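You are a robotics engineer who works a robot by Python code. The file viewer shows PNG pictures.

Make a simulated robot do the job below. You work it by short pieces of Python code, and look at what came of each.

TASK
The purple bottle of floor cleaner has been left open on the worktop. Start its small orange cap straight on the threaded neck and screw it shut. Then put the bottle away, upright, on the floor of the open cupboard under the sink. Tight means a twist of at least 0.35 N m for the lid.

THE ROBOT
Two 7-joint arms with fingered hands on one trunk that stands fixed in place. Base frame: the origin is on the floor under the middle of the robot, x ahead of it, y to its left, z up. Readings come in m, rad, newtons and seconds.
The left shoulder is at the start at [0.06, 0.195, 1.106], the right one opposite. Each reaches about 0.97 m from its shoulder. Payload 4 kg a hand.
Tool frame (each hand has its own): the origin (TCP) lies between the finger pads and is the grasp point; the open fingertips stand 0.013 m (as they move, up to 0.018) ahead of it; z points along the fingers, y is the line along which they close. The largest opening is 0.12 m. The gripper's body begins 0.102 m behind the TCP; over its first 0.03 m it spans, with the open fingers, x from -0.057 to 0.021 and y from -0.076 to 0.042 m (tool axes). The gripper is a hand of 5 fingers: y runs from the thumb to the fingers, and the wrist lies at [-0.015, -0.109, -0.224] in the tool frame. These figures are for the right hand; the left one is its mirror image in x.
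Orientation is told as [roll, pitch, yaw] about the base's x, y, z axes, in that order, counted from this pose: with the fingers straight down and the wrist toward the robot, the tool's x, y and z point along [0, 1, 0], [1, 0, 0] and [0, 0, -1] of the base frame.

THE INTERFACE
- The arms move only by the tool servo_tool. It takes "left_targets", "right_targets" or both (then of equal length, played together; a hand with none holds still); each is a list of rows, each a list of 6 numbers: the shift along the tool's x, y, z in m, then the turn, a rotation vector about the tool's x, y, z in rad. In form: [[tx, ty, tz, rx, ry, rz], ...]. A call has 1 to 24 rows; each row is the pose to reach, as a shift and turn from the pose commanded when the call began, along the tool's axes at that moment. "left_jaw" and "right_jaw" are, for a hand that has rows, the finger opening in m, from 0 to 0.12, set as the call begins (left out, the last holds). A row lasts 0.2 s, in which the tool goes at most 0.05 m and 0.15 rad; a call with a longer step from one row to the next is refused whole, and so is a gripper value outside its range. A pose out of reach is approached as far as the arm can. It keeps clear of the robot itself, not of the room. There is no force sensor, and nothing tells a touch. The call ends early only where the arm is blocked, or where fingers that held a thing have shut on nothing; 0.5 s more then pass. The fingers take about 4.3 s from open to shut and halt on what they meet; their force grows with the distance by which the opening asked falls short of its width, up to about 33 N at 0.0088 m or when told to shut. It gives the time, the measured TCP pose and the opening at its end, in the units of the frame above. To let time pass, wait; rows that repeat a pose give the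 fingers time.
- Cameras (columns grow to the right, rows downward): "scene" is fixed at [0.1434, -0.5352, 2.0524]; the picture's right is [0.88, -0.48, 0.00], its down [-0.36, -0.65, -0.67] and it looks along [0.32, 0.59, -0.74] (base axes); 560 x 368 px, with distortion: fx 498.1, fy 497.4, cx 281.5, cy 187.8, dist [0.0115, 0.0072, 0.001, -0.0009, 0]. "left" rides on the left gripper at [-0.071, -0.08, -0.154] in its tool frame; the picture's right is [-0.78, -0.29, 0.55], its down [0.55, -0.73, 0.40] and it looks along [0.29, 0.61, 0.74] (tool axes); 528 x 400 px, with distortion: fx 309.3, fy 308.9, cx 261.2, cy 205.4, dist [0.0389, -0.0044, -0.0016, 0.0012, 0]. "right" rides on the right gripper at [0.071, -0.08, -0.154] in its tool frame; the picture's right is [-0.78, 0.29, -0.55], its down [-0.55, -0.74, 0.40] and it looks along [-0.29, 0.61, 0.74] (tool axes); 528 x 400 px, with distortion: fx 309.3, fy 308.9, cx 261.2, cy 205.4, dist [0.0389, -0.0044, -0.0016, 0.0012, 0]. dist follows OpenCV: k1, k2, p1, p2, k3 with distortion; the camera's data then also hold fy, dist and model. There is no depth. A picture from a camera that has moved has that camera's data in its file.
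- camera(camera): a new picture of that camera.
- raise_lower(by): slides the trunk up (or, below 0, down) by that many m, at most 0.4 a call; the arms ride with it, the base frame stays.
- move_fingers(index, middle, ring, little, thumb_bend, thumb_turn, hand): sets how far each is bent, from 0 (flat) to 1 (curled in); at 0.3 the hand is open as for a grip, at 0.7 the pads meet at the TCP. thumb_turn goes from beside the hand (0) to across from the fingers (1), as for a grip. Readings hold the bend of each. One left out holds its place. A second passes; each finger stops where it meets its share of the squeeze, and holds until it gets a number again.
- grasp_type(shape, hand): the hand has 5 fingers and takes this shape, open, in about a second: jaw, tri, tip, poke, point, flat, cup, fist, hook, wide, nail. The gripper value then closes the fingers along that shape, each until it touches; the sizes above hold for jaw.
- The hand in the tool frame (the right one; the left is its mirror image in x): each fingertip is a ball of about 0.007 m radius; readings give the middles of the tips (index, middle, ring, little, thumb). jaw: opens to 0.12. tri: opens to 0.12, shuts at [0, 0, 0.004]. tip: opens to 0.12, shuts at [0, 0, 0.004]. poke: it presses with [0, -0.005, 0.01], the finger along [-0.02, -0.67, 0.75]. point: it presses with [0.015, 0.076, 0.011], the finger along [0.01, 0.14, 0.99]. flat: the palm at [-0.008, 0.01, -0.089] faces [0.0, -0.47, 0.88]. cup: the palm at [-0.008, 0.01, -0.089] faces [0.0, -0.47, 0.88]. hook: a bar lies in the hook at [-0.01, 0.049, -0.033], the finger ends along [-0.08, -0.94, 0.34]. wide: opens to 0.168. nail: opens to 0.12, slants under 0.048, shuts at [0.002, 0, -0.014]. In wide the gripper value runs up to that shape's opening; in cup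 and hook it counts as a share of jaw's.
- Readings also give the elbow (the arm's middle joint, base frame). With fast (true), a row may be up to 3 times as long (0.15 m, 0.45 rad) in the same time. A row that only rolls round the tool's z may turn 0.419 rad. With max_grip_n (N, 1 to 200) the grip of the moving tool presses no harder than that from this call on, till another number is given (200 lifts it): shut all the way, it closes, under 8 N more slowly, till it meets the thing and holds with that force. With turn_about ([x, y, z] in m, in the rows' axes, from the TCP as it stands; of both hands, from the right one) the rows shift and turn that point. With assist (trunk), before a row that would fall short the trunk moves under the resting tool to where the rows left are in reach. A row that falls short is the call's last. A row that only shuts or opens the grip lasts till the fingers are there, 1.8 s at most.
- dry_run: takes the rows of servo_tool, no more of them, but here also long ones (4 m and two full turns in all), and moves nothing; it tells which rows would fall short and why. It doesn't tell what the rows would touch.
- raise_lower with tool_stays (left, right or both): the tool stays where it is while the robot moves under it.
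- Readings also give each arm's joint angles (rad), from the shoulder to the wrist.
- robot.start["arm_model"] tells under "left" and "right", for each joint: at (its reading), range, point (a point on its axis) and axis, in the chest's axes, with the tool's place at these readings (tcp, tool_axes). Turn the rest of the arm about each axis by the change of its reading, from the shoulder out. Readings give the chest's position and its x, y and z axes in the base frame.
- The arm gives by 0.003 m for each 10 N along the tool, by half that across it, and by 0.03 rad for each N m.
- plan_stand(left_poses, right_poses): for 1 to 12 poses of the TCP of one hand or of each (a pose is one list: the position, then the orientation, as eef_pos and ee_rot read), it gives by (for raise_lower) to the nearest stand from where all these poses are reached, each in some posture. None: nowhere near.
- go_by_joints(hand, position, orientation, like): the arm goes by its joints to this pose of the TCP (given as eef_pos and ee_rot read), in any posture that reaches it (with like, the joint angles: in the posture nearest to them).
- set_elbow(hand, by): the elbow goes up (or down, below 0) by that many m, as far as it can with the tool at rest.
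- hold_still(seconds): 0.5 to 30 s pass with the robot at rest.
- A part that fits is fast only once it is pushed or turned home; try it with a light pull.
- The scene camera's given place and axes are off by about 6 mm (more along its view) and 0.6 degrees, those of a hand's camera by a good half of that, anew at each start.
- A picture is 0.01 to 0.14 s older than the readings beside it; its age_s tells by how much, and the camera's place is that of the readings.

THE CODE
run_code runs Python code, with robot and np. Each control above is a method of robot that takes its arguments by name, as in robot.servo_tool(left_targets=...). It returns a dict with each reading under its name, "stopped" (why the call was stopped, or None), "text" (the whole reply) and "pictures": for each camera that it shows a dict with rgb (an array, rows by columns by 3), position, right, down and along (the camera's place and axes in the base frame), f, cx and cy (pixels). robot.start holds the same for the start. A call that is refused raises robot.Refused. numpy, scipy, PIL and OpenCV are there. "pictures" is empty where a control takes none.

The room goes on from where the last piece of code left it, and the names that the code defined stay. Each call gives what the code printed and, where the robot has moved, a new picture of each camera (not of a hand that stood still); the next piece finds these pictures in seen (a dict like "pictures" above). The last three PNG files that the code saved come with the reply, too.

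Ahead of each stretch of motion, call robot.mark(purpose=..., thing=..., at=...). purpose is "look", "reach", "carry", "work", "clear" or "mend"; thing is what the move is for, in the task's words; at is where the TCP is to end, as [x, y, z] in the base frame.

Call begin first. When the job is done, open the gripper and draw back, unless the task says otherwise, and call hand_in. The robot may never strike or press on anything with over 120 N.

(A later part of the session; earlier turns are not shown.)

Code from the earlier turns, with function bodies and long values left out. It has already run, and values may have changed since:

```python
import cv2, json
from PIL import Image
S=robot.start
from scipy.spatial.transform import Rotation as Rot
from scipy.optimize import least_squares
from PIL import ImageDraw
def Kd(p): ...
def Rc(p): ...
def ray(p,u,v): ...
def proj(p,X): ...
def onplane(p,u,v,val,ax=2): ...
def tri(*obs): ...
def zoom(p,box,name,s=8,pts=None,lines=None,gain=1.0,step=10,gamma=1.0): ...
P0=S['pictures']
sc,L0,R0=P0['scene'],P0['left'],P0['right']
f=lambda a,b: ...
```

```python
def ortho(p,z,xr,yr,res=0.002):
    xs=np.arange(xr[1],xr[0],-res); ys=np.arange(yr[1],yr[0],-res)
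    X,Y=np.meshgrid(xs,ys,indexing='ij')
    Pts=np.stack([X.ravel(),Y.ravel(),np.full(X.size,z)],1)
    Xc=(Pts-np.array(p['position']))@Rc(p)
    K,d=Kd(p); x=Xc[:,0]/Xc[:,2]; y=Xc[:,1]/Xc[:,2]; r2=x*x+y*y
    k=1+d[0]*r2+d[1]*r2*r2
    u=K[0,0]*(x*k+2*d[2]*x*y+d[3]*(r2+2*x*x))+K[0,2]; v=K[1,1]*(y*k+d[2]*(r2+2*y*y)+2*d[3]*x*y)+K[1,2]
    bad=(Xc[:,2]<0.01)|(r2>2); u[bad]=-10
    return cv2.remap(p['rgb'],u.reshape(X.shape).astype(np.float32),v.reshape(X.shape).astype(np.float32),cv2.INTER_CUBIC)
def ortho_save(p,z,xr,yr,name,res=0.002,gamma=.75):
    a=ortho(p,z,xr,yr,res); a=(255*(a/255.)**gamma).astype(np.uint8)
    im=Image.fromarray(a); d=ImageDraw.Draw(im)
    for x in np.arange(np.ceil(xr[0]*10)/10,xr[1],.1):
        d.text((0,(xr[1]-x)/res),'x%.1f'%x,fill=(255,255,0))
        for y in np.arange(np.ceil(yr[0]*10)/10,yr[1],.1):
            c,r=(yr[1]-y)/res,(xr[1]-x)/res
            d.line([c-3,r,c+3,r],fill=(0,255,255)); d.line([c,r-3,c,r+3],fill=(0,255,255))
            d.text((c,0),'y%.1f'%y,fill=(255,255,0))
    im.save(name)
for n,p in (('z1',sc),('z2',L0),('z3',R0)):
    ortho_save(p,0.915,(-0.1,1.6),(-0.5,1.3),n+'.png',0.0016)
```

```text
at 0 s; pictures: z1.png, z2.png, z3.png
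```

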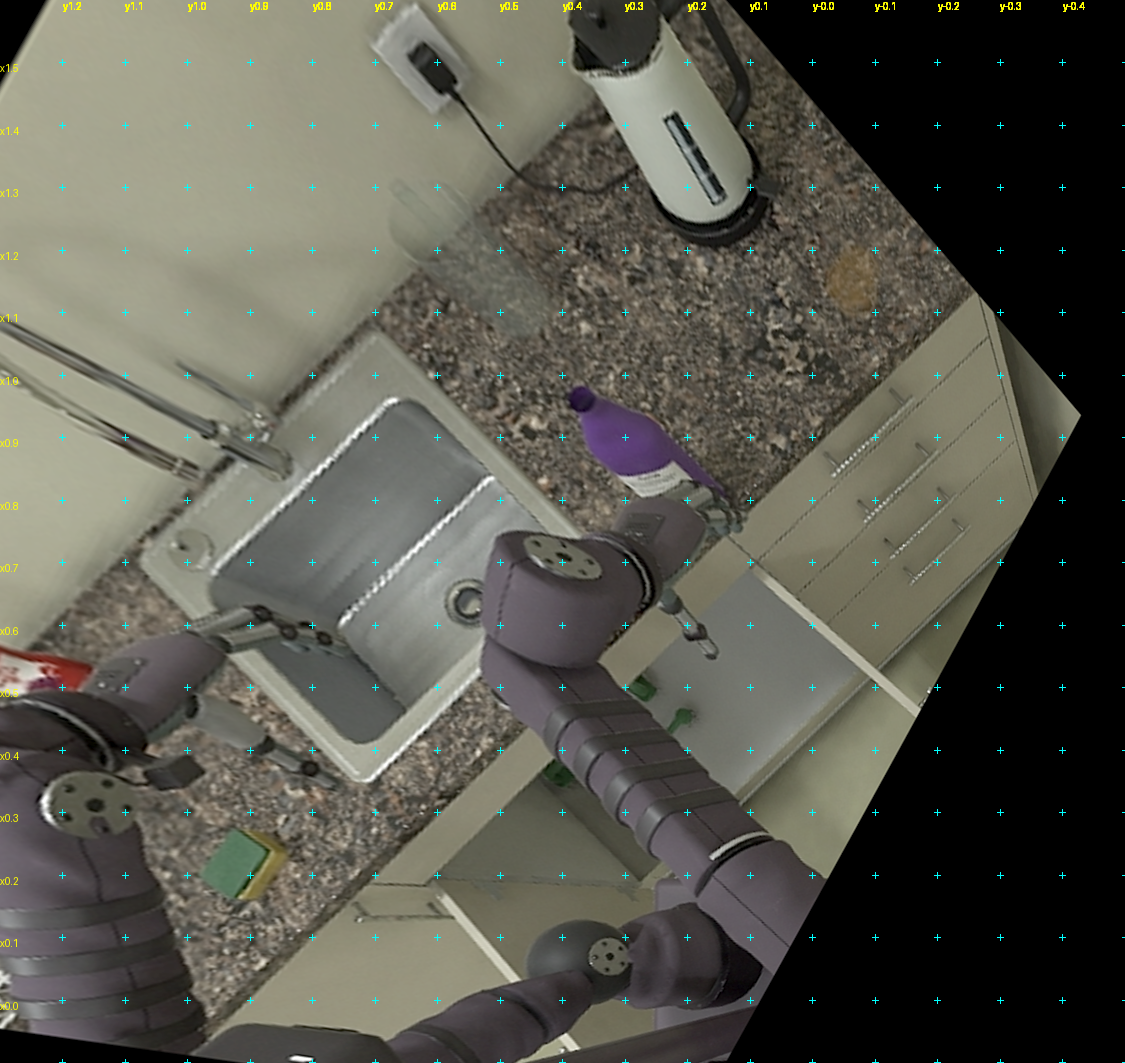

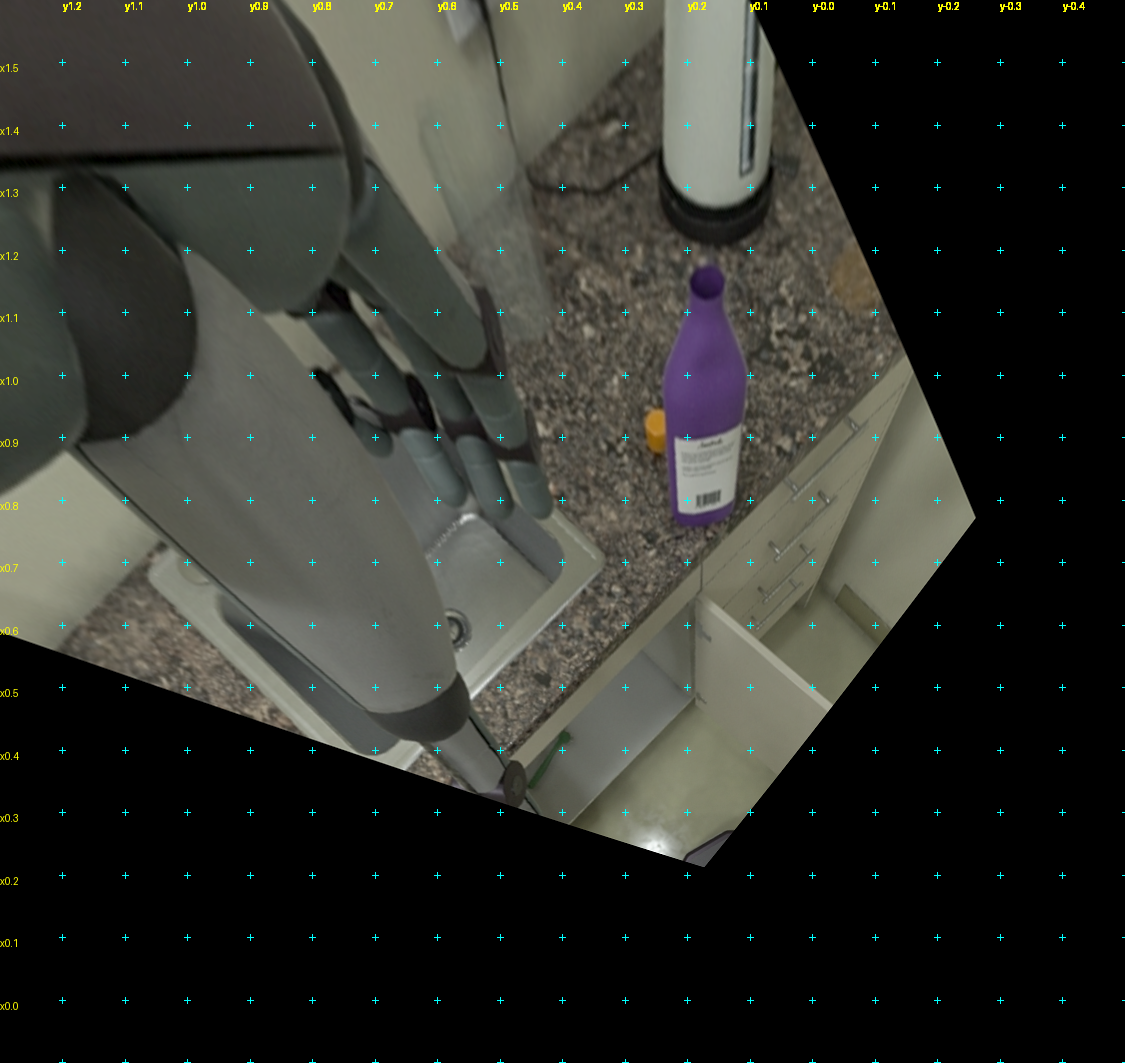

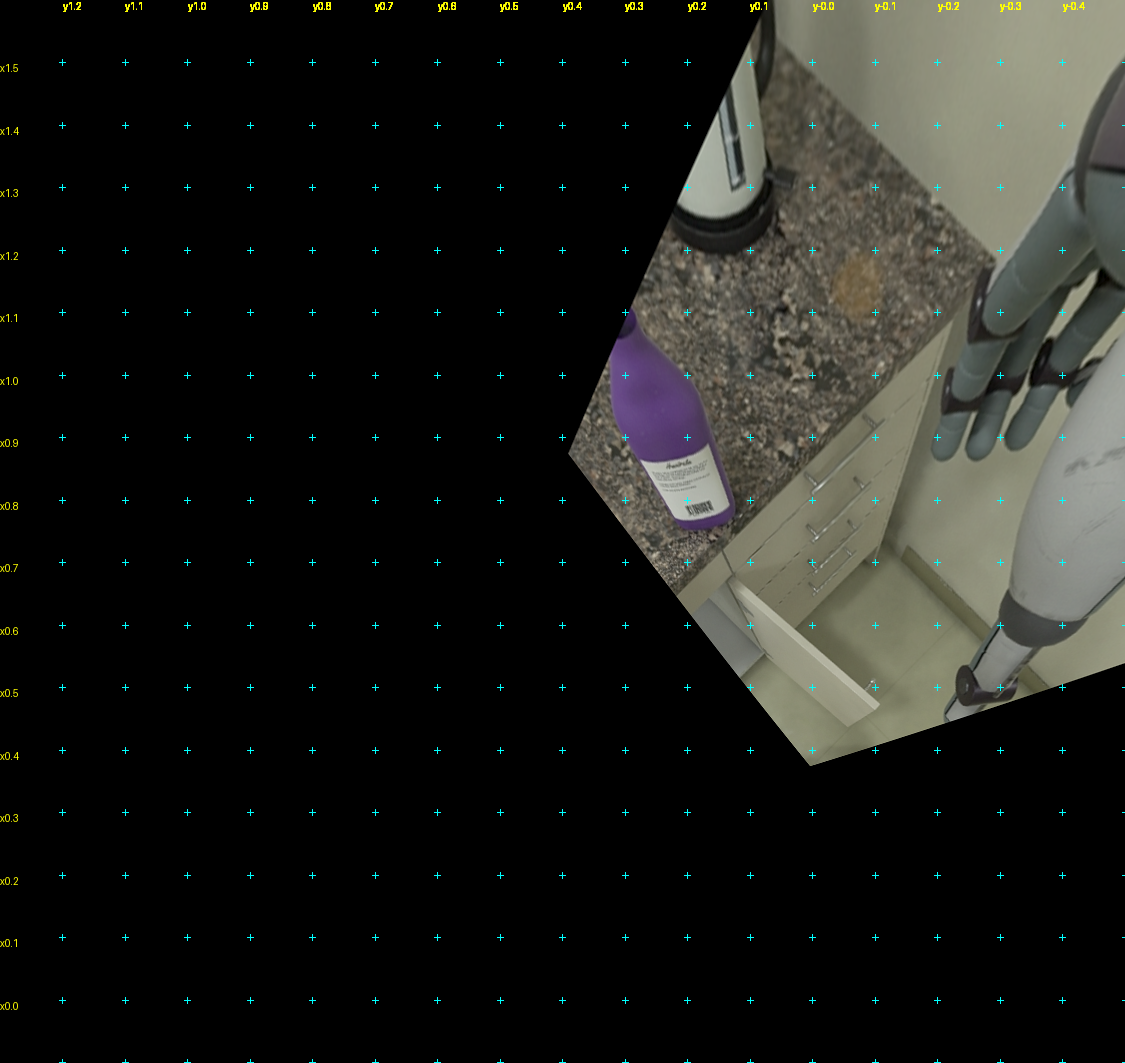

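```python
def gray(a):
    g=cv2.cvtColor(a,cv2.COLOR_RGB2GRAY).astype(np.float32); return cv2.GaussianBlur(g,(0,0),1.0)-cv2.GaussianBlur(g,(0,0),8)
def plane_matches(pa,pb,z,cands,res=0.002,h=18,sr=12,thr=0.6):
    out=[]
    for (x,y) in cands:
        H=(h+sr)*res
        xr=(x-H-res*.5,x+H); yr=(y-H-res*.5,y+H)
        A=ortho(pa,z,xr,yr,res);B=ortho(pb,z,xr,yr,res)
        if (A[sr:-sr,sr:-sr].sum(2)==0).mean()>0.01 or (B[sr:-sr,sr:-sr].sum(2)==0).mean()>0.01: continue
        a=gray(A)[sr:-sr,sr:-sr]; b=gray(B)
        if a.std()<4: continue
        m=cv2.matchTemplate(b,a,cv2.TM_CCOEFF_NORMED)
        _,mx,_,(j,i)=cv2.minMaxLoc(m)
        if mx<thr or i in(0,m.shape[0]-1) or j in (0,m.shape[1]-1): continue
        di=.5*(m[i-1,j]-m[i+1,j])/(m[i-1,j]-2*m[i,j]+m[i+1,j]); dj=.5*(m[i,j-1]-m[i,j+1])/(m[i,j-1]-2*m[i,j]+m[i,j+1])
        xb=x-(i+di-sr)*res; yb=y-(j+dj-sr)*res
        out.append((proj(pa,[x,y,z])[0],proj(pb,[xb,yb,z])[0],(x,y),(xb-x,yb-y),mx))
    return out
nn=np.array([1,1,0])/2**.5; tt=np.array([-1,1,0])/2**.5
cands=[tuple((n*nn+t*tt)[:2]) for n in np.arange(0.68,1.25,0.05) for t in np.arange(-1.0,-0.28,0.05)]+[tuple((0.685*nn+t*tt)[:2]) for t in np.arange(-0.3,0.5,0.05)]
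M={}
for a,b in (('scene','left'),('scene','right'),('left','right')):
    M[a,b]=plane_matches(P0[a],P0[b],0.915,cands)
    print(a,b,len(M[a,b]))
    for m in M[a,b][::4]: print('  ',np.array(m[2]),np.array(m[3]),round(m[4],2))
```

```text
scene left 70
   [ 1.0465 -0.0849] [ 0.0025 -0.0067] 0.88
   [0.9051 0.0566] [-0.0023 -0.0083] 0.97
   [1.0112 0.0212] [-0.0006 -0.007 ] 0.95
   [1.0819 0.0212] [ 0.0006 -0.006 ] 0.95
   [1.1526 0.0212] [ 0.0015 -0.0051] 0.92
   [0.8344 0.3394] [-0.0093 -0.009 ] 0.82
   [1.1526 0.0919] [ 0.0007 -0.0048] 0.87
   [1.2587 0.0566] [ 0.0026 -0.0039] 0.76
   [1.0465 0.2687] [-0.0046 -0.0056] 0.87
   [1.1879 0.198 ] [ 0.0004 -0.0037] 0.69
   [1.0465 0.3394] [-0.0063 -0.0057] 0.95
   [1.1879 0.2687] [-0.0027 -0.0038] 0.94
   [1.0465 0.4101] [-0.0078 -0.0058] 0.91
   [1.1526 0.3748] [-0.005 -0.004] 0.93
   [1.2587 0.3394] [-0.003  -0.0024] 0.89
   [1.3294 0.3394] [-0.0001 -0.0009] 0.87
   [1.1879 0.4808] [-0.0066 -0.0032] 0.67
   [1.2587 0.4808] [-0.0055 -0.0029] 0.63
scene right 52
   [ 1.1172 -0.1556] [-0.0093 -0.008 ] 0.94
   [ 0.9758 -0.0141] [-0.0104 -0.0103] 0.97
   [ 1.1879 -0.1556] [-0.0098 -0.0072] 0.89
   [ 1.0465 -0.0141] [-0.0109 -0.01  ] 0.97
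   [0.9051 0.1273] [-0.0116 -0.0126] 0.94
   [ 1.1172 -0.0141] [-0.0112 -0.0096] 0.95
   [0.9758 0.1273] [-0.0122 -0.0121] 0.97
   [ 1.1879 -0.0141] [-0.0113 -0.009 ] 0.92
   [1.0465 0.1273] [-0.0126 -0.0115] 0.97
   [1.2233 0.0212] [-0.0121 -0.0093] 0.93
   [1.0819 0.1626] [-0.0133 -0.0117] 0.95
   [1.2587 0.0566] [-0.0125 -0.0092] 0.88
   [1.1172 0.198 ] [-0.0139 -0.0119] 0.96
left right 36
   [ 1.0465 -0.0849] [-0.0123 -0.0022] 0.95
   [0.9051 0.0566] [-0.0084 -0.0035] 0.98
   [ 1.0819 -0.0495] [-0.0125 -0.0029] 0.95
   [0.9405 0.0919] [-0.009  -0.0042] 0.66
   [1.0465 0.0566] [-0.0113 -0.0045] 0.97
   [1.1172 0.0566] [-0.0127 -0.0048] 0.95
   [1.1526 0.0919] [-0.013  -0.0055] 0.89
   [1.1879 0.1273] [-0.0133 -0.0066] 0.83
   [1.2587 0.1273] [-0.018   0.0052] 0.98
at 0 s; pictures: none, as the robot has not moved
```

```python
Rz0=np.array([[0,1,0],[1,0,0],[0,0,-1.]]).T
def rpy2R(r): return Rot.from_euler('xyz',r).as_matrix()@Rz0
def R2rpy(R): return Rot.from_matrix(R@Rz0.T).as_euler('xyz')
def pose(r,h): return np.array(r[h+'_eef_pos']),rpy2R(r[h+'_ee_rot'])
def tipsW(r,h):
    p,R=pose(r,h); return p+np.array(r[h+'_fingertips'])@R.T
zoom(L0,(150,150,290,240),'z1.png',8,pts=proj(L0,tipsW(S,'left')),gamma=.7)
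zoom(R0,(240,150,380,240),'z2.png',8,pts=proj(R0,tipsW(S,'right')),gamma=.7)
zoom(sc,(130,90,390,270),'z3.png',6,pts=np.vstack([proj(sc,tipsW(S,'right')),proj(sc,tipsW(S,'left'))]),gamma=.7)
AM=S['arm_model']
def fk(h,q,cz=1.1061,full=False):
    m=AM[h]; R=np.eye(3); t=np.zeros(3); pts=[]; axs=[]
    for i in range(7):
        a=np.array(m['axis'][i]);a=a/np.linalg.norm(a); p=np.array(m['point'][i])
        pts.append(R@p+t); axs.append(R@a)
        Ri=cv2.Rodrigues(a*(q[i]-m['at'][i]))[0]
        t=t+R@(p-Ri@p); R=R@Ri
    c=np.array([0.0008,0,cz])
    P=R@np.array(m['tcp'])+t+c; Rt=R@np.array(m['tool_axes']).T
    if full: return P,Rt,np.array(pts)+c,np.array(axs)
    return P,Rt
for h in('left','right'):
    P,R,pts,ax=fk(h,S[h+'_joint angles'],full=True); print(P,pts[3],R.T@(pts[5]-P))
for e in (0.035,0.1,0.2,0.3,0.4,0.5,0.6,0.8,1.0,2.56):
    q=list(S['left_joint angles']);q[3]=e
    P,R,pts,ax=fk('left',q,full=True); print(e,np.linalg.norm(pts[5]-pts[1]))
```

```text
[0.3233 0.257  1.348 ] [-0.1105  0.2528  1.4113] [ 0.0151 -0.1085 -0.2237]
[ 0.4827 -0.0762  1.2802] [ 0.0784 -0.2984  1.4447] [-0.0151 -0.1086 -0.2237]
0.035 0.7104970113171586
0.1 0.71255262257901
0.2 0.7142569390431002
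0.3 0.7141902820827989
0.4 0.7123528223158712
0.5 0.7087492635694759
0.6 0.7033888341846898
0.8 0.6874567903313642
1.0 0.6647201764300193
2.56 0.29323988230898845
at 0 s; pictures: z1.png, z2.png, z3.png
```

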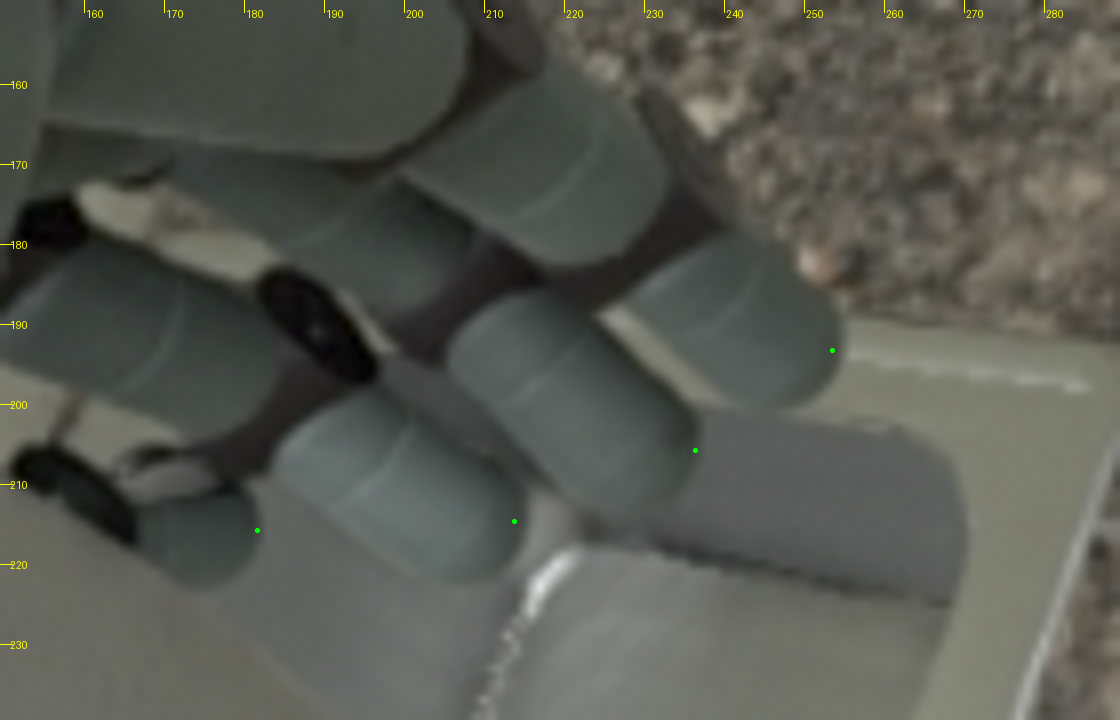

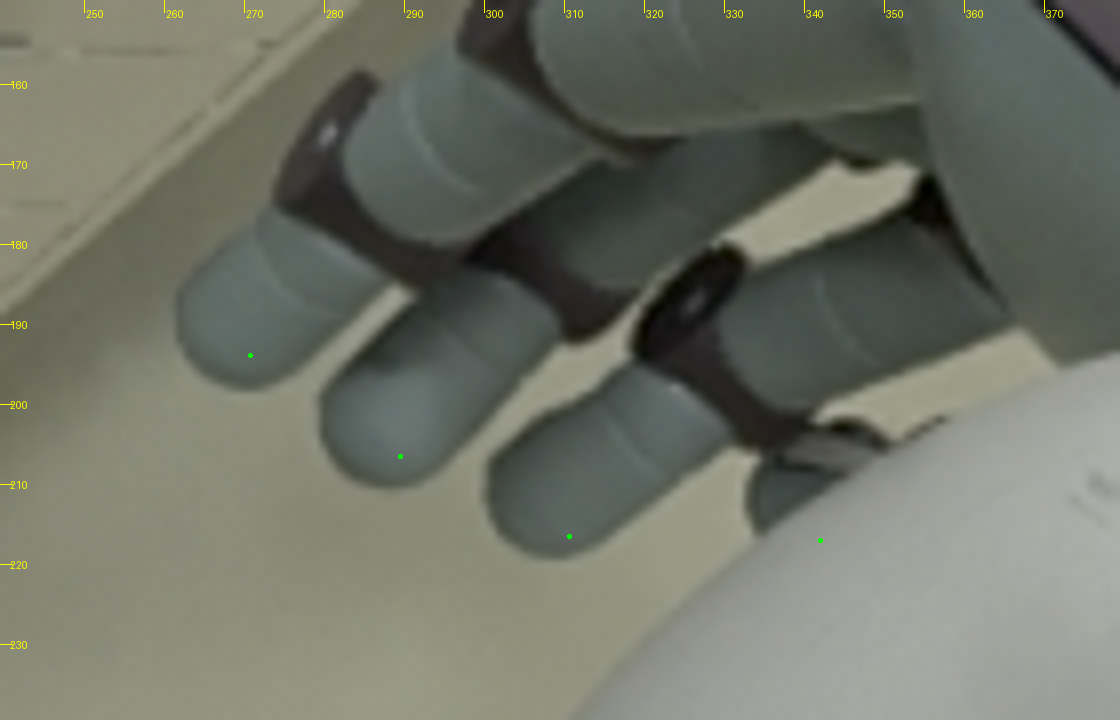

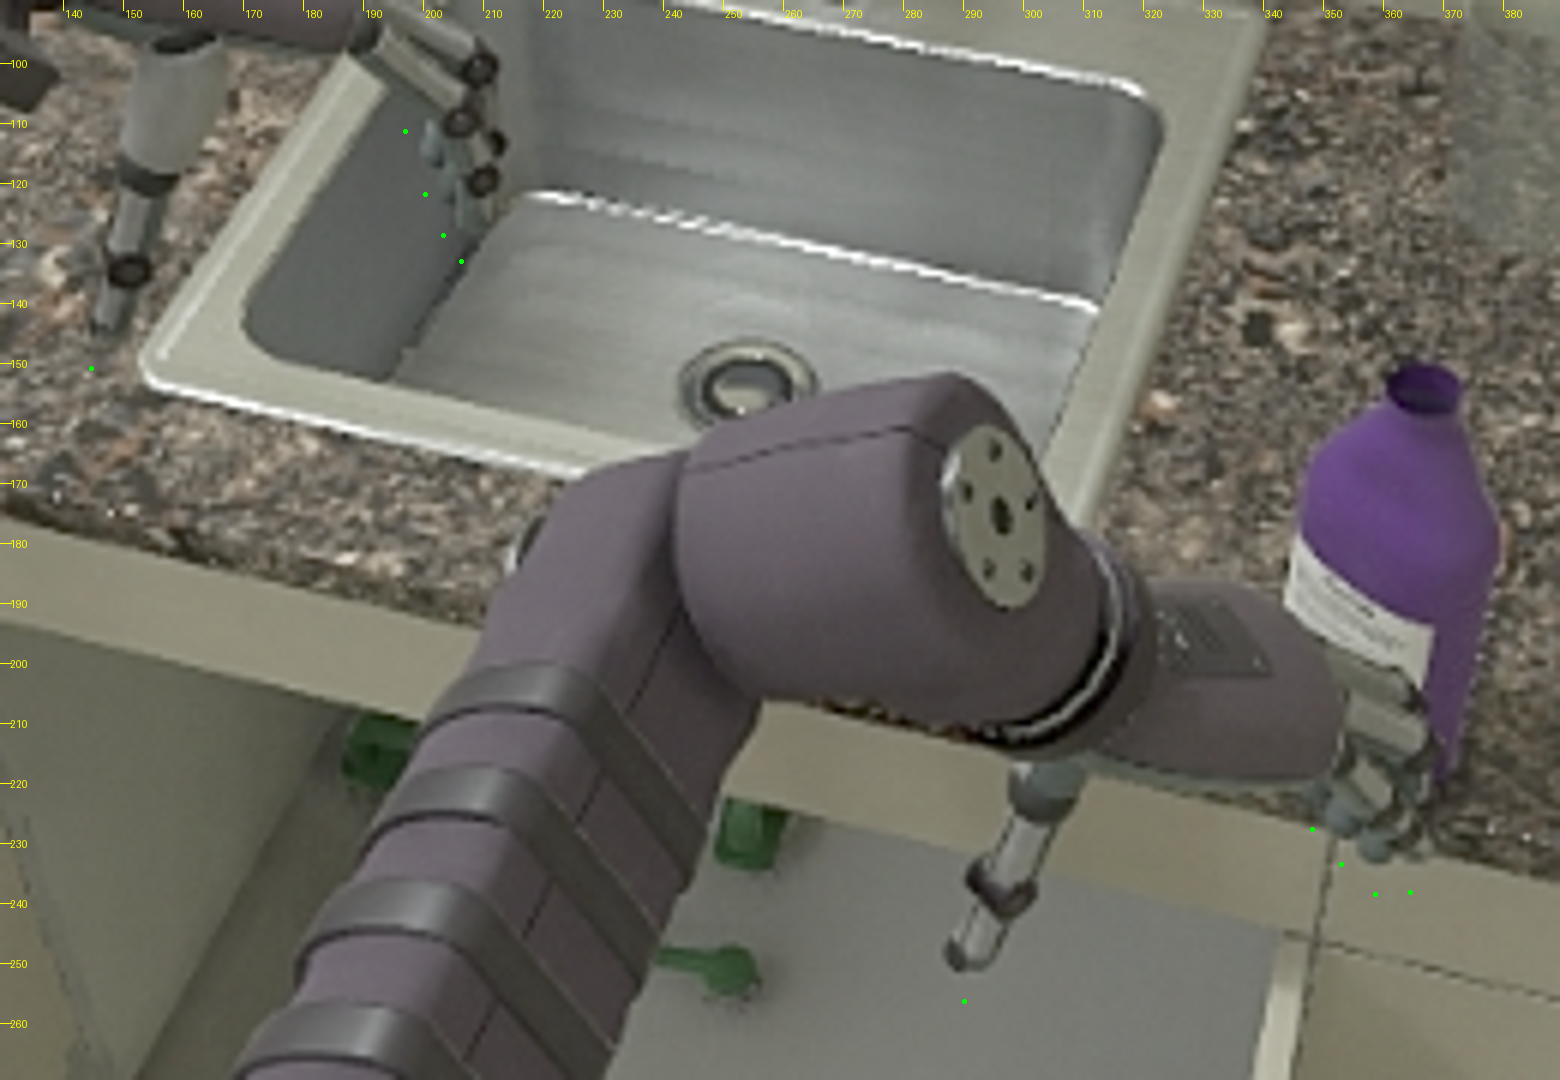

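```python
CAL={k:np.zeros(6) for k in('scene','left','right')}
def corr(p,c):
    q=dict(p); R=Rc(p); q['position']=np.array(p['position'])+R@c[:3]
    R2=R@cv2.Rodrigues(np.array(c[3:],float))[0]; q['right'],q['down'],q['along']=R2.T; return q
def rays(p,uv):
    K,d=Kd(p); x=cv2.undistortPoints(np.array(uv,float).reshape(-1,1,2),K,d)[:,0]
    r=np.c_[x,np.ones(len(x))]@Rc(p).T; return r/np.linalg.norm(r,axis=1)[:,None]
PICS={'sc0':('scene',sc),'L0':('left',L0),'R0':('right',R0)}
tipR=np.array([[0.006,0.0671,0.005],[-0.0108,0.067,0.0047],[-0.028,0.068,0],[-0.043,0.0688,-0.018],[0,-0.067,0.0015]]); tipL=tipR*[-1,1,1]
pl,Rl=pose(S,'left'); pr,Rr=pose(S,'right'); TL=pl+tipL@Rl.T; TR=pr+tipR@Rr.T
KNOWN=[('L0',TL[:4],[(246,191.7),(227.8,204.3),(205.8,213),(172.5,214)],1.0),
       ('R0',TR[:4],[(270.3,189.2),(288.3,201.6),(309,210.3),(341.7,211)],1.0),
       ('sc0',np.vstack([TR,TL[[4,0]]]),[(348.5,220.5),(353,225.5),(358.5,230.3),(365,230),(290.5,248),(147,142.5),(208.5,125.5)],0.8)]
nm={'scene':'sc0','left':'L0','right':'R0'}
PM=[(nm[a],nm[b],np.array([m[0] for m in v if m[4]>0.85]),np.array([m[1] for m in v if m[4]>0.85])) for (a,b),v in M.items()]
FREE=[[('sc0',366.7,154.2),('L0',284.1,64.9)],[('sc0',346.2,178.7),('L0',299,120.6),('R0',61.7,49.5)],[('L0',318.5,146.5),('R0',57.3,95.6)],[('sc0',368.5,194),('R0',124.6,82.6)],[('sc0',251.3,251),('L0',315,318.3)]]
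def BA():
    names=list(PICS); cams=['scene','left','right']
    def unpack(x):
        C={k:x[6*i:6*i+6] for i,k in enumerate(cams)}
        return C,x[18],{n:corr(PICS[n][1],C[PICS[n][0]]+(x[19+6*i:25+6*i] if PICS[n][0]!='scene' else 0)) for i,n in enumerate(names)}
    def res(x):
        C,z,Q=unpack(x); r=[]
        r+=list(C['scene']/[.005,.005,.008,.008,.008,.008])
        for k in cams[1:]: r+=list(C[k]/[.003,.003,.004,.005,.005,.005])
        r+=list((x[19:].reshape(-1,6)/[.0004,.0004,.0004,.001,.001,.001]).ravel())
        for n,X,uv,s in KNOWN: r+=list(((proj(Q[n],X)-uv)/s).ravel())
        for a,b,ua,ub in PM:
            ra=rays(Q[a],ua);o=Q[a]['position'];Xa=o+ra*((z-o[2])/ra[:,2])[:,None]
            rb=rays(Q[b],ub);o=Q[b]['position'];Xb=o+rb*((z-o[2])/rb[:,2])[:,None]
            r+=list(((Xa-Xb)[:,:2]/0.001).ravel())
        for ob in FREE:
            X,_=tri(*[(Q[n],u,v) for n,u,v in ob])
            for n,u,v in ob: r+=list((proj(Q[n],X)[0]-[u,v])/0.4)
        return np.array(r)
    x0=np.r_[CAL['scene'],CAL['left'],CAL['right'],0.915,np.zeros(6*len(names))]
    s=least_squares(res,x0,loss='soft_l1',f_scale=2,x_scale=0.003,diff_step=None)
    C,z,Q=unpack(s.x); CAL.update(C)
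    sd=np.sqrt(np.diag(np.linalg.inv(s.jac.T@s.jac)))
    print('cost',s.cost,len(s.fun),'z',z,'+-',sd[18]); [print(k,C[k],sd[6*i:6*i+6]) for i,k in enumerate(cams)]
    return z,Q
ZT,Q=BA()
for ob in FREE: print(tri(*[(Q[n],u,v) for n,u,v in ob]))
for n,X,uv,s in KNOWN: print(n,(proj(Q[n],X)-uv).round(1).tolist())
print('cap top',onplane(Q['L0'],287.8,121.5,ZT+0.025),'cap bottom front',onplane(Q['L0'],293.5,132,ZT))
```

```text
cost 161.573952485814 328 z 0.9117778211625577 +- 0.0020232021294545456
scene [ 0.0036  0.0044 -0.0086 -0.011  -0.0059 -0.0091] [0.0029 0.002  0.0029 0.0017 0.0027 0.0017]
left [ 0.0034  0.0011  0.0036 -0.0007  0.0093  0.0038] [0.0008 0.0007 0.0016 0.0021 0.0021 0.0017]
right [ 0.0005  0.0037  0.0007 -0.001   0.0006 -0.0028] [0.0007 0.0007 0.0013 0.0023 0.0021 0.002 ]
(array([0.7787, 0.17  , 1.1452]), [0.0002, 0.0002])
(array([0.7526, 0.2065, 1.0342]), [0.003, 0.0019, 0.0012])
(array([0.7521, 0.2073, 0.9357]), [0.0006, 0.0006])
(array([0.7681, 0.1225, 1.0409]), [0.0002, 0.0002])
(array([0.6274, 0.6407, 0.2032]), [0.0002, 0.0002])
L0 [[-0.3, -0.1], [0.0, 0.1], [0.2, 0.7], [0.7, 0.8]]
R0 [[0.1, -0.8], [-0.2, -0.4], [0.7, 0.1], [0.3, 0.4]]
sc0 [[-0.1, -0.2], [0.1, 0.7], [0.2, 0.5], [-0.3, 0.5], [0.3, -0.3], [0.5, -0.1], [0.2, -0.2]]
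cap top [0.8865 0.2371 0.9368] cap bottom front [0.868  0.241  0.9118]
at 0 s; pictures: none, as the robot has not moved
```

```python
def prune(thr=0.003):
    global PM
    out=[]
    for a,b,ua,ub in PM:
        Xa=np.array([onplane(Q[a],*u,ZT) for u in ua]);Xb=np.array([onplane(Q[b],*u,ZT) for u in ub])
        k=np.linalg.norm(Xa-Xb,axis=1)<thr; print(a,b,k.sum(),len(k))
        if k.sum(): out.append((a,b,ua[k],ub[k]))
    PM=out
prune(); FREE[1]=FREE[1][1:]
ZT,Q=BA()
for ob in FREE: print(tri(*[(Q[n],u,v) for n,u,v in ob]))
def ring(c,a,b,yaw,z,n=2.0,N=72):
    t=np.linspace(0,2*np.pi,N+1); x=a*np.sign(np.cos(t))*abs(np.cos(t))**(2/n); y=b*np.sign(np.sin(t))*abs(np.sin(t))**(2/n)
    return np.c_[c[0]+x*np.cos(yaw)-y*np.sin(yaw),c[1]+x*np.sin(yaw)+y*np.cos(yaw),np.full(N+1,z)]
mouth=tri(*[(Q[n],u,v) for n,u,v in FREE[0]])[0]
# label top edge gives the front face's section
zl=1.036
for n,uvs in (('R0',[(61.7,49.5),(70,57),(80,63.8),(90,69.5),(100,75),(110,79.8),(118,82.3),(124.6,82.6)]),('L0',[(299,120.6),(305,116.7),(312,111.3),(320,102.7),(326,95),(329,90)])):
    print(n,np.array([onplane(Q[n],u,v,zl)[:2]-mouth[:2] for u,v in uvs]).round(4).tolist())
for i,(n,box,s) in enumerate((('sc0',(320,135,410,245),10),('L0',(260,45,370,165),10),('R0',(40,0,160,150),8))):
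    Ls=[proj(Q[n],ring(mouth,0.027,0.049,0.17,z,2.8)) for z in (ZT,zl,1.075)]+[proj(Q[n],ring(mouth,0.0165,0.0165,0,mouth[2]))]
    Ls+=[proj(Q[n],ring((0.886,0.237),0.018,0.018,0,z)) for z in (ZT,ZT+0.025)]
    zoom(Q[n],box,f'z{i+1}.png',s,lines=Ls,gamma=.75)
```

```text
sc0 L0 46 46
sc0 R0 48 48
L0 R0 21 26
cost 15.369755718765473 316 z 0.909735181256868 +- 0.0020122472598747515
scene [ 0.0019  0.0056 -0.0074 -0.0102 -0.0041 -0.0078] [0.0029 0.002  0.0029 0.0017 0.0027 0.0017]
left [0.0033 0.0015 0.0052 0.     0.0091 0.0054] [0.0008 0.0007 0.0016 0.0021 0.0021 0.0017]
right [ 0.0006  0.003  -0.0007 -0.003  -0.0001 -0.0024] [0.0007 0.0007 0.0014 0.0023 0.0021 0.0019]
(array([0.7799, 0.1703, 1.1438]), [0.0002, 0.0002])
(array([0.7515, 0.2075, 1.0368]), [0.0003, 0.0003])
(array([0.7513, 0.2078, 0.9363]), [0.0005, 0.0005])
(array([0.77  , 0.1238, 1.0383]), [0.0001, 0.0001])
(array([0.6303, 0.6431, 0.1995]), [0.0001, 0.0001])
R0 [[-0.0282, 0.0374], [-0.0305, 0.024], [-0.0298, 0.0099], [-0.0275, -0.0034], [-0.0247, -0.0169], [-0.0207, -0.0301], [-0.0152, -0.0395], [-0.0076, -0.0457]]
L0 [[-0.0271, 0.0373], [-0.029, 0.0228], [-0.029, 0.0053], [-0.0233, -0.0172], [-0.016, -0.0354], [-0.0096, -0.0459]]
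at 0 s; pictures: z1.png, z2.png, z3.png
```

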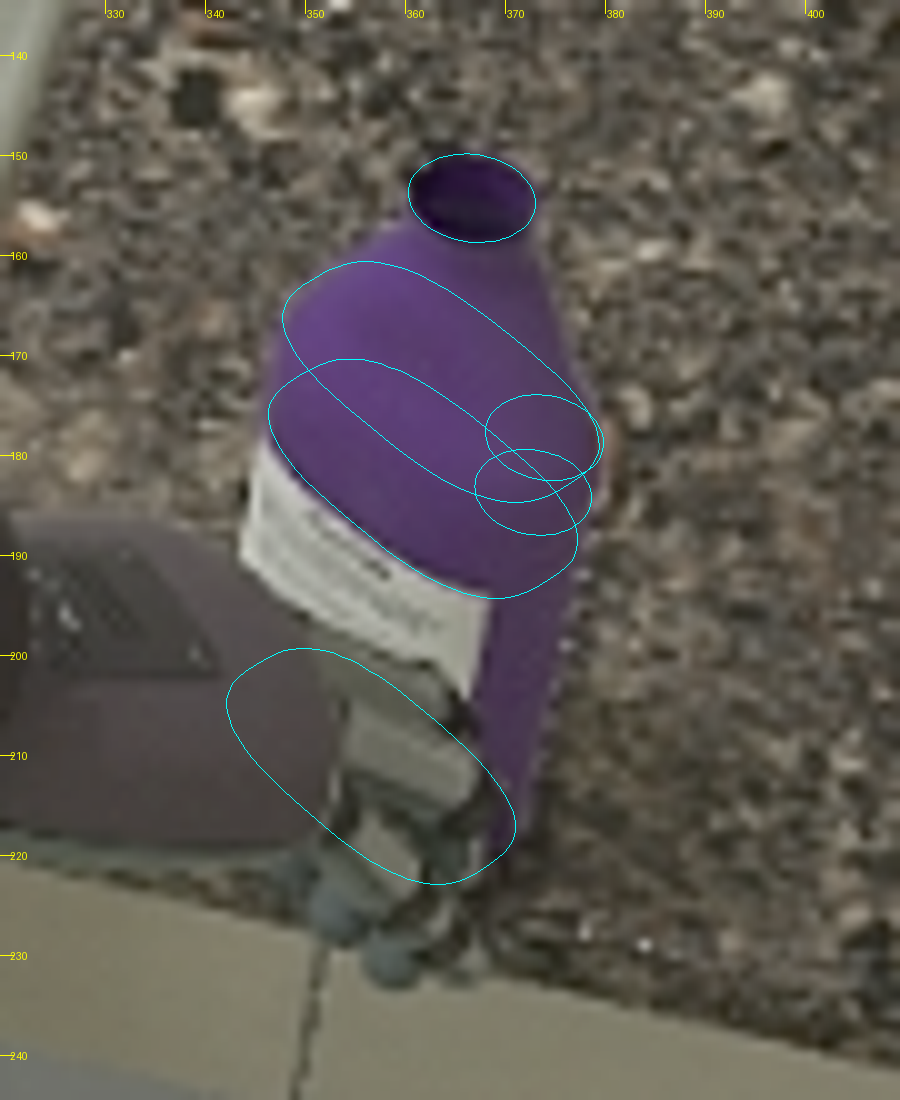

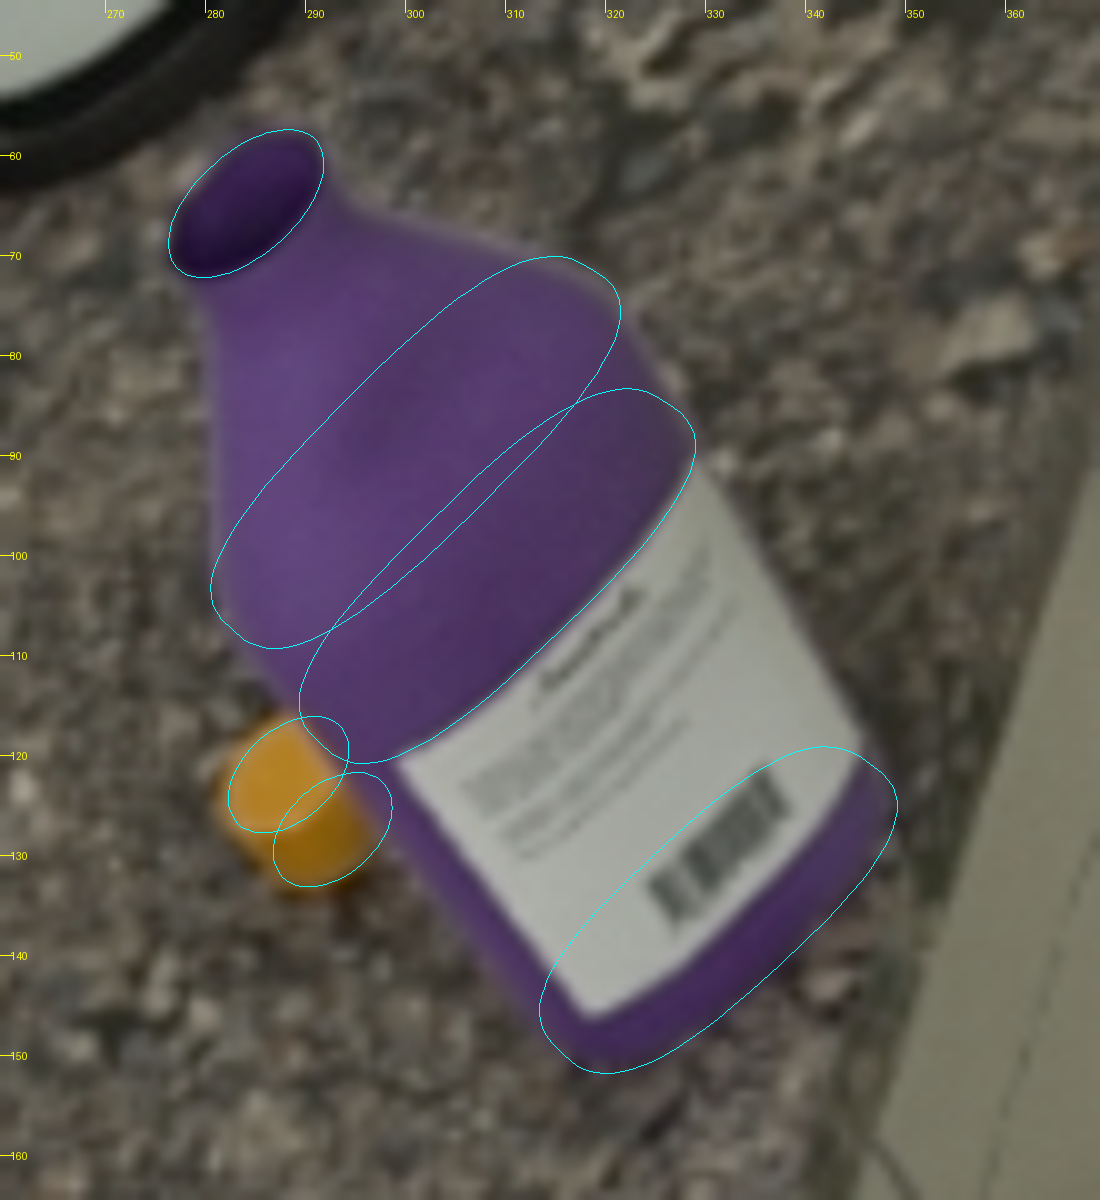

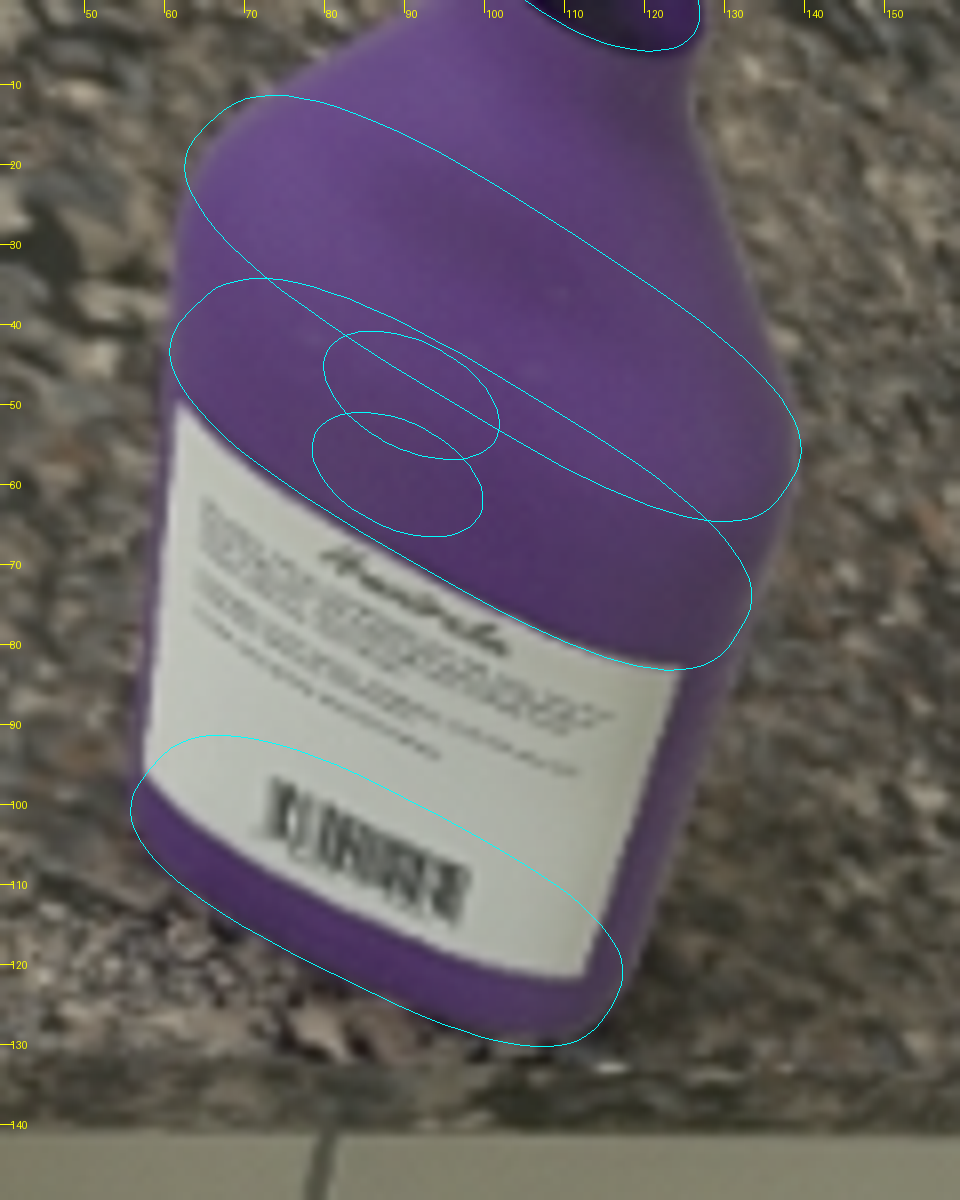

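```python
s0,l0,r0=Q['sc0'],Q['L0'],Q['R0']
def plane_of(p,uvs):
    r=rays(p,uvs); n=np.linalg.svd(r)[2][-1]; return n,n@p['position']
def line2(pa,ua,pb,ub):
    n,d=plane_of(pb,ub); r=rays(pa,ua); o=pa['position']; return o+r*((d-n@o)/(r@n))[:,None]
e=np.array([onplane(r0,u,v,ZT) for u,v in((0,130),(115,133),(250,135.5))]);print('edge',e,np.degrees(np.arctan2(*(e[0]-e[-1])[[1,0]])))
NT=lambda X:np.c_[np.atleast_2d(X)@nn,np.atleast_2d(X)@tt,np.atleast_2d(X)[:,2]]
print('edge nt',NT(e))
print('floor front',NT(line2(l0,[(392.5,238),(373,318),(352,399)],s0,[(151,271.5),(222,292),(328,320)])))
print('rail bottom',NT(line2(l0,[(353,180),(312,313),(298,357)],s0,[(112,189),(199,209.5),(260,224.5),(343,244.5)])))
print('floor corners',NT(onplane(s0,151,271.5,0.168)),NT(onplane(l0,392,238,0.168)),NT(onplane(r0,50,237.5,0.168)))
print('right door top',NT(onplane(r0,128,353,0.765)),NT(onplane(r0,136.5,349,0.765)),NT(onplane(r0,66,164,0.765)),NT(onplane(s0,322,367,0.765)),NT(onplane(l0,527,178,0.765)))
print('left door top',NT(onplane(s0,111,197,0.765)),NT(onplane(s0,40,285,0.765)))
print('things',NT(onplane(s0,254,234,0.168)),NT(onplane(s0,192,221,0.168)),NT([0.6303,0.6431,0.2]),NT(onplane(l0,308,375,0.18)))
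print('base corner',onplane(l0,492,388,0.3),onplane(l0,518,341,0.3),onplane(s0,155,280,0.3),tri((l0,492,388),(s0,155,280)))
def ik(h,P,R,cz,q0,w=0.01,qref=None):
    lo,hi=np.array(AM[h]['range']).T; qref=np.array(q0 if qref is None else qref)
    def res(q):
        p,r=fk(h,q,cz); return np.r_[(p-P)*3,Rot.from_matrix(R.T@r).as_rotvec(),w*(q-qref)]
    s=least_squares(res,np.clip(q0,lo+.03,hi-.03),bounds=(lo+.02,hi-.02))
    return s.x,np.linalg.norm(s.fun[:3])/3,np.linalg.norm(s.fun[3:6])
def Rside(yaw):   # right hand, tool x up, tool y at this heading
    y=np.array([np.cos(yaw),np.sin(yaw),0]);x=np.array([0,0,1.]);return np.array([x,y,np.cross(x,y)]).T
def wrist(h,P,R): return np.array(P)+R@np.array([0.015 if h=='left' else -0.015,-0.1085,-0.2237])
def wd(h,P,R,cz): return np.linalg.norm(wrist(h,P,R)-[0.0604,0.1946 if h=='left' else -0.1946,cz])
print('grasp',wd('right',[0.78,0.17,1.045],Rside(0.2),1.106),ik('right',[0.78,0.17,1.045],Rside(0.2),1.106,S['right_joint angles']))
for tilt in(0,3,5,8): print('cap',tilt,wd('left',[0.886,0.238,0.93],rpy2R([0,-np.radians(tilt),0.05]),1.106))
for n,t in((0.78,-0.15),(0.8,-0.18),(0.82,-0.18)):
    for yw in(-0.6,-0.33,0): print('place',n,t,yw,wd('right',n*nn+t*tt+[0,0,0.305],Rside(yw),0.58))
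```

```text
edge [[ 0.6592  0.2278  0.9097]
 [ 0.7729  0.1141  0.9097]
 [ 0.9991 -0.1118  0.9097]] 135.02830829108817
edge nt [[ 0.6272 -0.305   0.9097]
 [ 0.6272 -0.4659  0.9097]
 [ 0.6275 -0.7855  0.9097]]
floor front [[ 0.689  -0.4123  0.1657]
 [ 0.6795 -0.0744  0.1848]
 [ 0.6859  0.2247  0.1729]]
rail bottom [[ 0.6612 -0.3951  0.7439]
 [ 0.6638 -0.0212  0.7401]
 [ 0.6698  0.0881  0.7317]]
floor corners [[0.6907 0.4046 0.168 ]] [[ 0.6902 -0.4113  0.168 ]] [[ 0.6842 -0.4067  0.168 ]]
right door top [[ 0.2472 -0.4304  0.765 ]] [[ 0.2478 -0.4458  0.765 ]] [[ 0.6454 -0.4026  0.765 ]] [[ 0.246  -0.4387  0.765 ]] [[ 0.3039 -0.4171  0.765 ]]
left door top [[0.6114 0.3882 0.765 ]] [[0.2468 0.4137 0.765 ]]
things [[1.0153 0.0367 0.168 ]] [[1.0028 0.3456 0.168 ]] [[0.9004 0.0091 0.2   ]] [[0.8693 0.225  0.18  ]]
base corner [0.2189 0.2129 0.3   ] [0.2929 0.0837 0.3   ] [0.1994 0.6359 0.3   ] (array([0.2055, 0.201 , 0.9424]), [0.0277, 0.0277])
grasp 0.6735572051600083 (array([-0.0469,  1.2636,  0.2092,  1.1319, -1.4775, -0.804 ,  2.1649]), np.float64(0.00022092831645452037), np.float64(0.0008115019048915639))
cap 0 0.7200221887574497
cap 3 0.7081146818260009
cap 5 0.7003610194535216
cap 8 0.6890441437130054
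place 0.78 -0.15 -0.6 0.7046420831973533
place 0.78 -0.15 -0.33 0.690780949277182
place 0.78 -0.15 0 0.704490467660234
place 0.8 -0.18 -0.6 0.7193598142518195
place 0.8 -0.18 -0.33 0.7083552547307482
place 0.8 -0.18 0 0.7254483590418722
place 0.82 -0.18 -0.6 0.7376175212209505
place 0.82 -0.18 -0.33 0.7266484874081174
place 0.82 -0.18 0 0.7436901477964781
at 0 s; pictures: none, as the robot has not moved
```

```python
from scipy.interpolate import CubicSpline, PchipInterpolator
from scipy.spatial.transform import Slerp, RotationSpline
CMD={h:(np.array(S[h+'_eef_pos']),rpy2R([0,0,0])) for h in('left','right')}
LAST=S
def rel(h,P,R,base=None):
    p0,R0_=CMD[h] if base is None else base
    return [float(v) for v in np.r_[R0_.T@(np.array(P)-p0),Rot.from_matrix(R0_.T@R).as_rotvec()]]
def path(h,wps,N=None,vs=0.04,ws=0.12,start=None,ease=(True,True)):
    W=[CMD[h] if start is None else start]+[(np.array(p,float),R) for p,R in wps]
    d=[max(np.linalg.norm(b[0]-a[0])/vs,Rot.from_matrix(a[1].T@b[1]).magnitude()/ws,1e-3) for a,b in zip(W,W[1:])]
    s=np.r_[0,np.cumsum(d)]
    pc=PchipInterpolator(s,np.array([w[0] for w in W])); sl=Slerp(s,Rot.from_matrix(np.array([w[1] for w in W])))
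    if N is None: N=int(np.ceil(s[-1]))+int(sum(ease))
    v=np.ones(N)
    if N>=4:
        if ease[0]: v[:2]=[.35,.75]
        if ease[1]: v[-2:]=[.7,.3]
    u=np.clip(np.cumsum(v)/v.sum()*s[-1],0,s[-1])
    return [(pc(a),sl(a).as_matrix()) for a in u]
def show(r,hs=('left','right')):
    print('t',r['time'],'stopped',r['stopped'],'chest',r['chest position'][2])
    for h in hs:
        p,R=pose(r,h)
        print(h,p,r[h+'_ee_rot'],'w',r[h+'_width'],'err',(p-CMD[h][0]).round(4),Rot.from_matrix(R@CMD[h][1].T).as_rotvec().round(4),'\n   q',r[h+'_joint angles'],'elbow',r[h+'_elbow'])
def go(left=None,right=None,quiet=False,**kw):
    global LAST
    a={h+'_targets':[rel(h,*x) for x in L] for h,L in(('left',left),('right',right)) if L}
    r=robot.servo_tool(**a,**kw); LAST=r
    for h,L in(('left',left),('right',right)):
        if L: CMD[h]=(np.array(L[-1][0]),L[-1][1])
    if not quiet: show(r)
    if r['stopped'] or 'short' in r['text']: print(r['text'])
    return r
def dry(left=None,right=None):
    a={h+'_targets':[rel(h,*x) for x in L] for h,L in(('left',left),('right',right)) if L}
    r=robot.dry_run(**a); print(r['text'][:700]); return r
PITCH=np.radians(10)
def Rb(yaw): return Rside(yaw)@Rot.from_rotvec([0,-PITCH,0]).as_matrix()
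print(Rb(0.2),R2rpy(Rb(0.2)))
B=np.array([0.780,0.170,1.043]); zh=Rside(0.2)[:,2]
G=B+0.002*zh; PRE=G-0.10*zh+[0,0,0.015]
HOLD=np.array([0.47,0.08,0.92])
rp=[(PRE,Rb(0.2)),(G,Rb(0.2)),(G+[0,0,.03],Rb(0.2)),(np.array([0.62,0.03,1.05]),Rb(0.1)),(HOLD,Rb(0.0))]
dry(right=rp)
CAP=np.array([0.886,0.238,0.932]); Rcap=rpy2R([0,-np.radians(4),0.05])
for y0 in(1.6,2.0,2.4):
    lp=[(CAP+[-.03,0,.08],Rcap),(CAP,Rcap),(CAP+[-.03,0,.08],Rcap),(HOLD+[0,0,.15],rpy2R([0,0,y0]))]+[(HOLD+[0,0,.11],rpy2R([0,0,y0-0.3*i])) for i in range(20)]
    print(y0); dry(left=lp)
```

```text
[[-0.0345  0.9801 -0.1957]
 [ 0.1702  0.1987  0.9652]
 [ 0.9848  0.     -0.1736]] [1.3963 0.     0.2   ]
every row is in reach
right fingertips at the last pose, as now bent (base frame): [[0.537, 0.086, 0.925], [0.537, 0.083, 0.908], [0.538, 0.075, 0.893], [0.539, 0.055, 0.881], [0.403, 0.082, 0.92]]
1.6
left hand would fall short: row 4, 5, 21, 22, 23, 24 (row 4: the arm would meet the other arm; short by 0.043 m and 0.157 rad; another posture of the arm reaches the last pose; with assist the robot looks for a place from which the rows are in reach)
left fingertips at the last pose, as now bent (base frame): [[0.435, 0.139, 1.026], [0.422, 0.129, 1.026], [0.407, 0.12, 1.031], [0.394, 0.112, 1.049], [0.508, 0.026, 1.029]]
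2.0
left hand would fall short: row 4, 5, 6, 7, 8, 9, 10, 11, 12, 13, 14, 15, 16, 17, 18, 19, 20, 21, 22, 23, 24 (row 4: the arm would meet the other arm; short by 0.04 m and 0.192 rad; another posture of the arm reaches the last pose; with assist the robot looks for a place from which the rows are in reach)
left fingertips at the last pose, as now bent (base frame): [[0.415, 0.121, 1.026], [0.406, 0.107, 1.026], [0.397, 0.093, 1.031], [0.388, 0.081, 1.049], [0.526, 0.045, 1.029]]
2.4
left hand would fall short: row 4, 5, 6, 7, 8, 9, 10, 11, 12, 13, 14, 15, 16, 17, 18, 19, 20, 21, 22, 23, 24 (row 4: the arm would meet the other arm; short by 0.051 m and 0.279 rad; another posture of the arm reaches the last pose; with assist the robot looks for a place from which the rows are in reach)
left fingertips at the last pose, as now bent (base frame): [[0.404, 0.097, 1.026], [0.401, 0.08, 1.026], [0.397, 0.064, 1.031], [0.394, 0.049, 1.049], [0.535, 0.07, 1.029]]
at 0 s; pictures: scene
```

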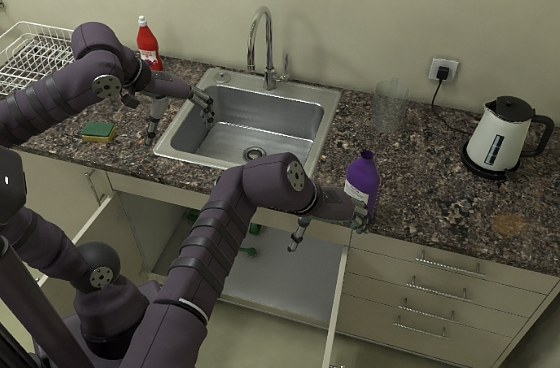

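```python
robot.mark(purpose="reach",thing="purple bottle of floor cleaner",at=[float(v) for v in G])
r=go(right=path('right',[(PRE,Rb(0.2))]),right_jaw=0.095)
```

```text
t 4.0 stopped None chest 1.1054
left [0.3247 0.2586 1.3453] [0.001, 0.001, 0.0] w 0.1199 err [ 0.0007  0.0016 -0.001 ] [ 0.001  0.001 -0.   ] 
   q [0.19, -0.62, 0.454, 1.861, -0.187, 1.276, 0.148] elbow [-0.1125, 0.2536, 1.4119]
right [0.7984 0.0751 1.0565] [1.396, -0.003, 0.198] w 0.0965 err [-0.0011  0.0011 -0.0015] [ 0.0003 -0.003  -0.002 ] 
   q [0.166, 1.234, 0.681, 0.75, 0.529, 0.744, -0.18] elbow [0.4002, -0.2552, 1.1771]
at 4 s; pictures: scene, right
```

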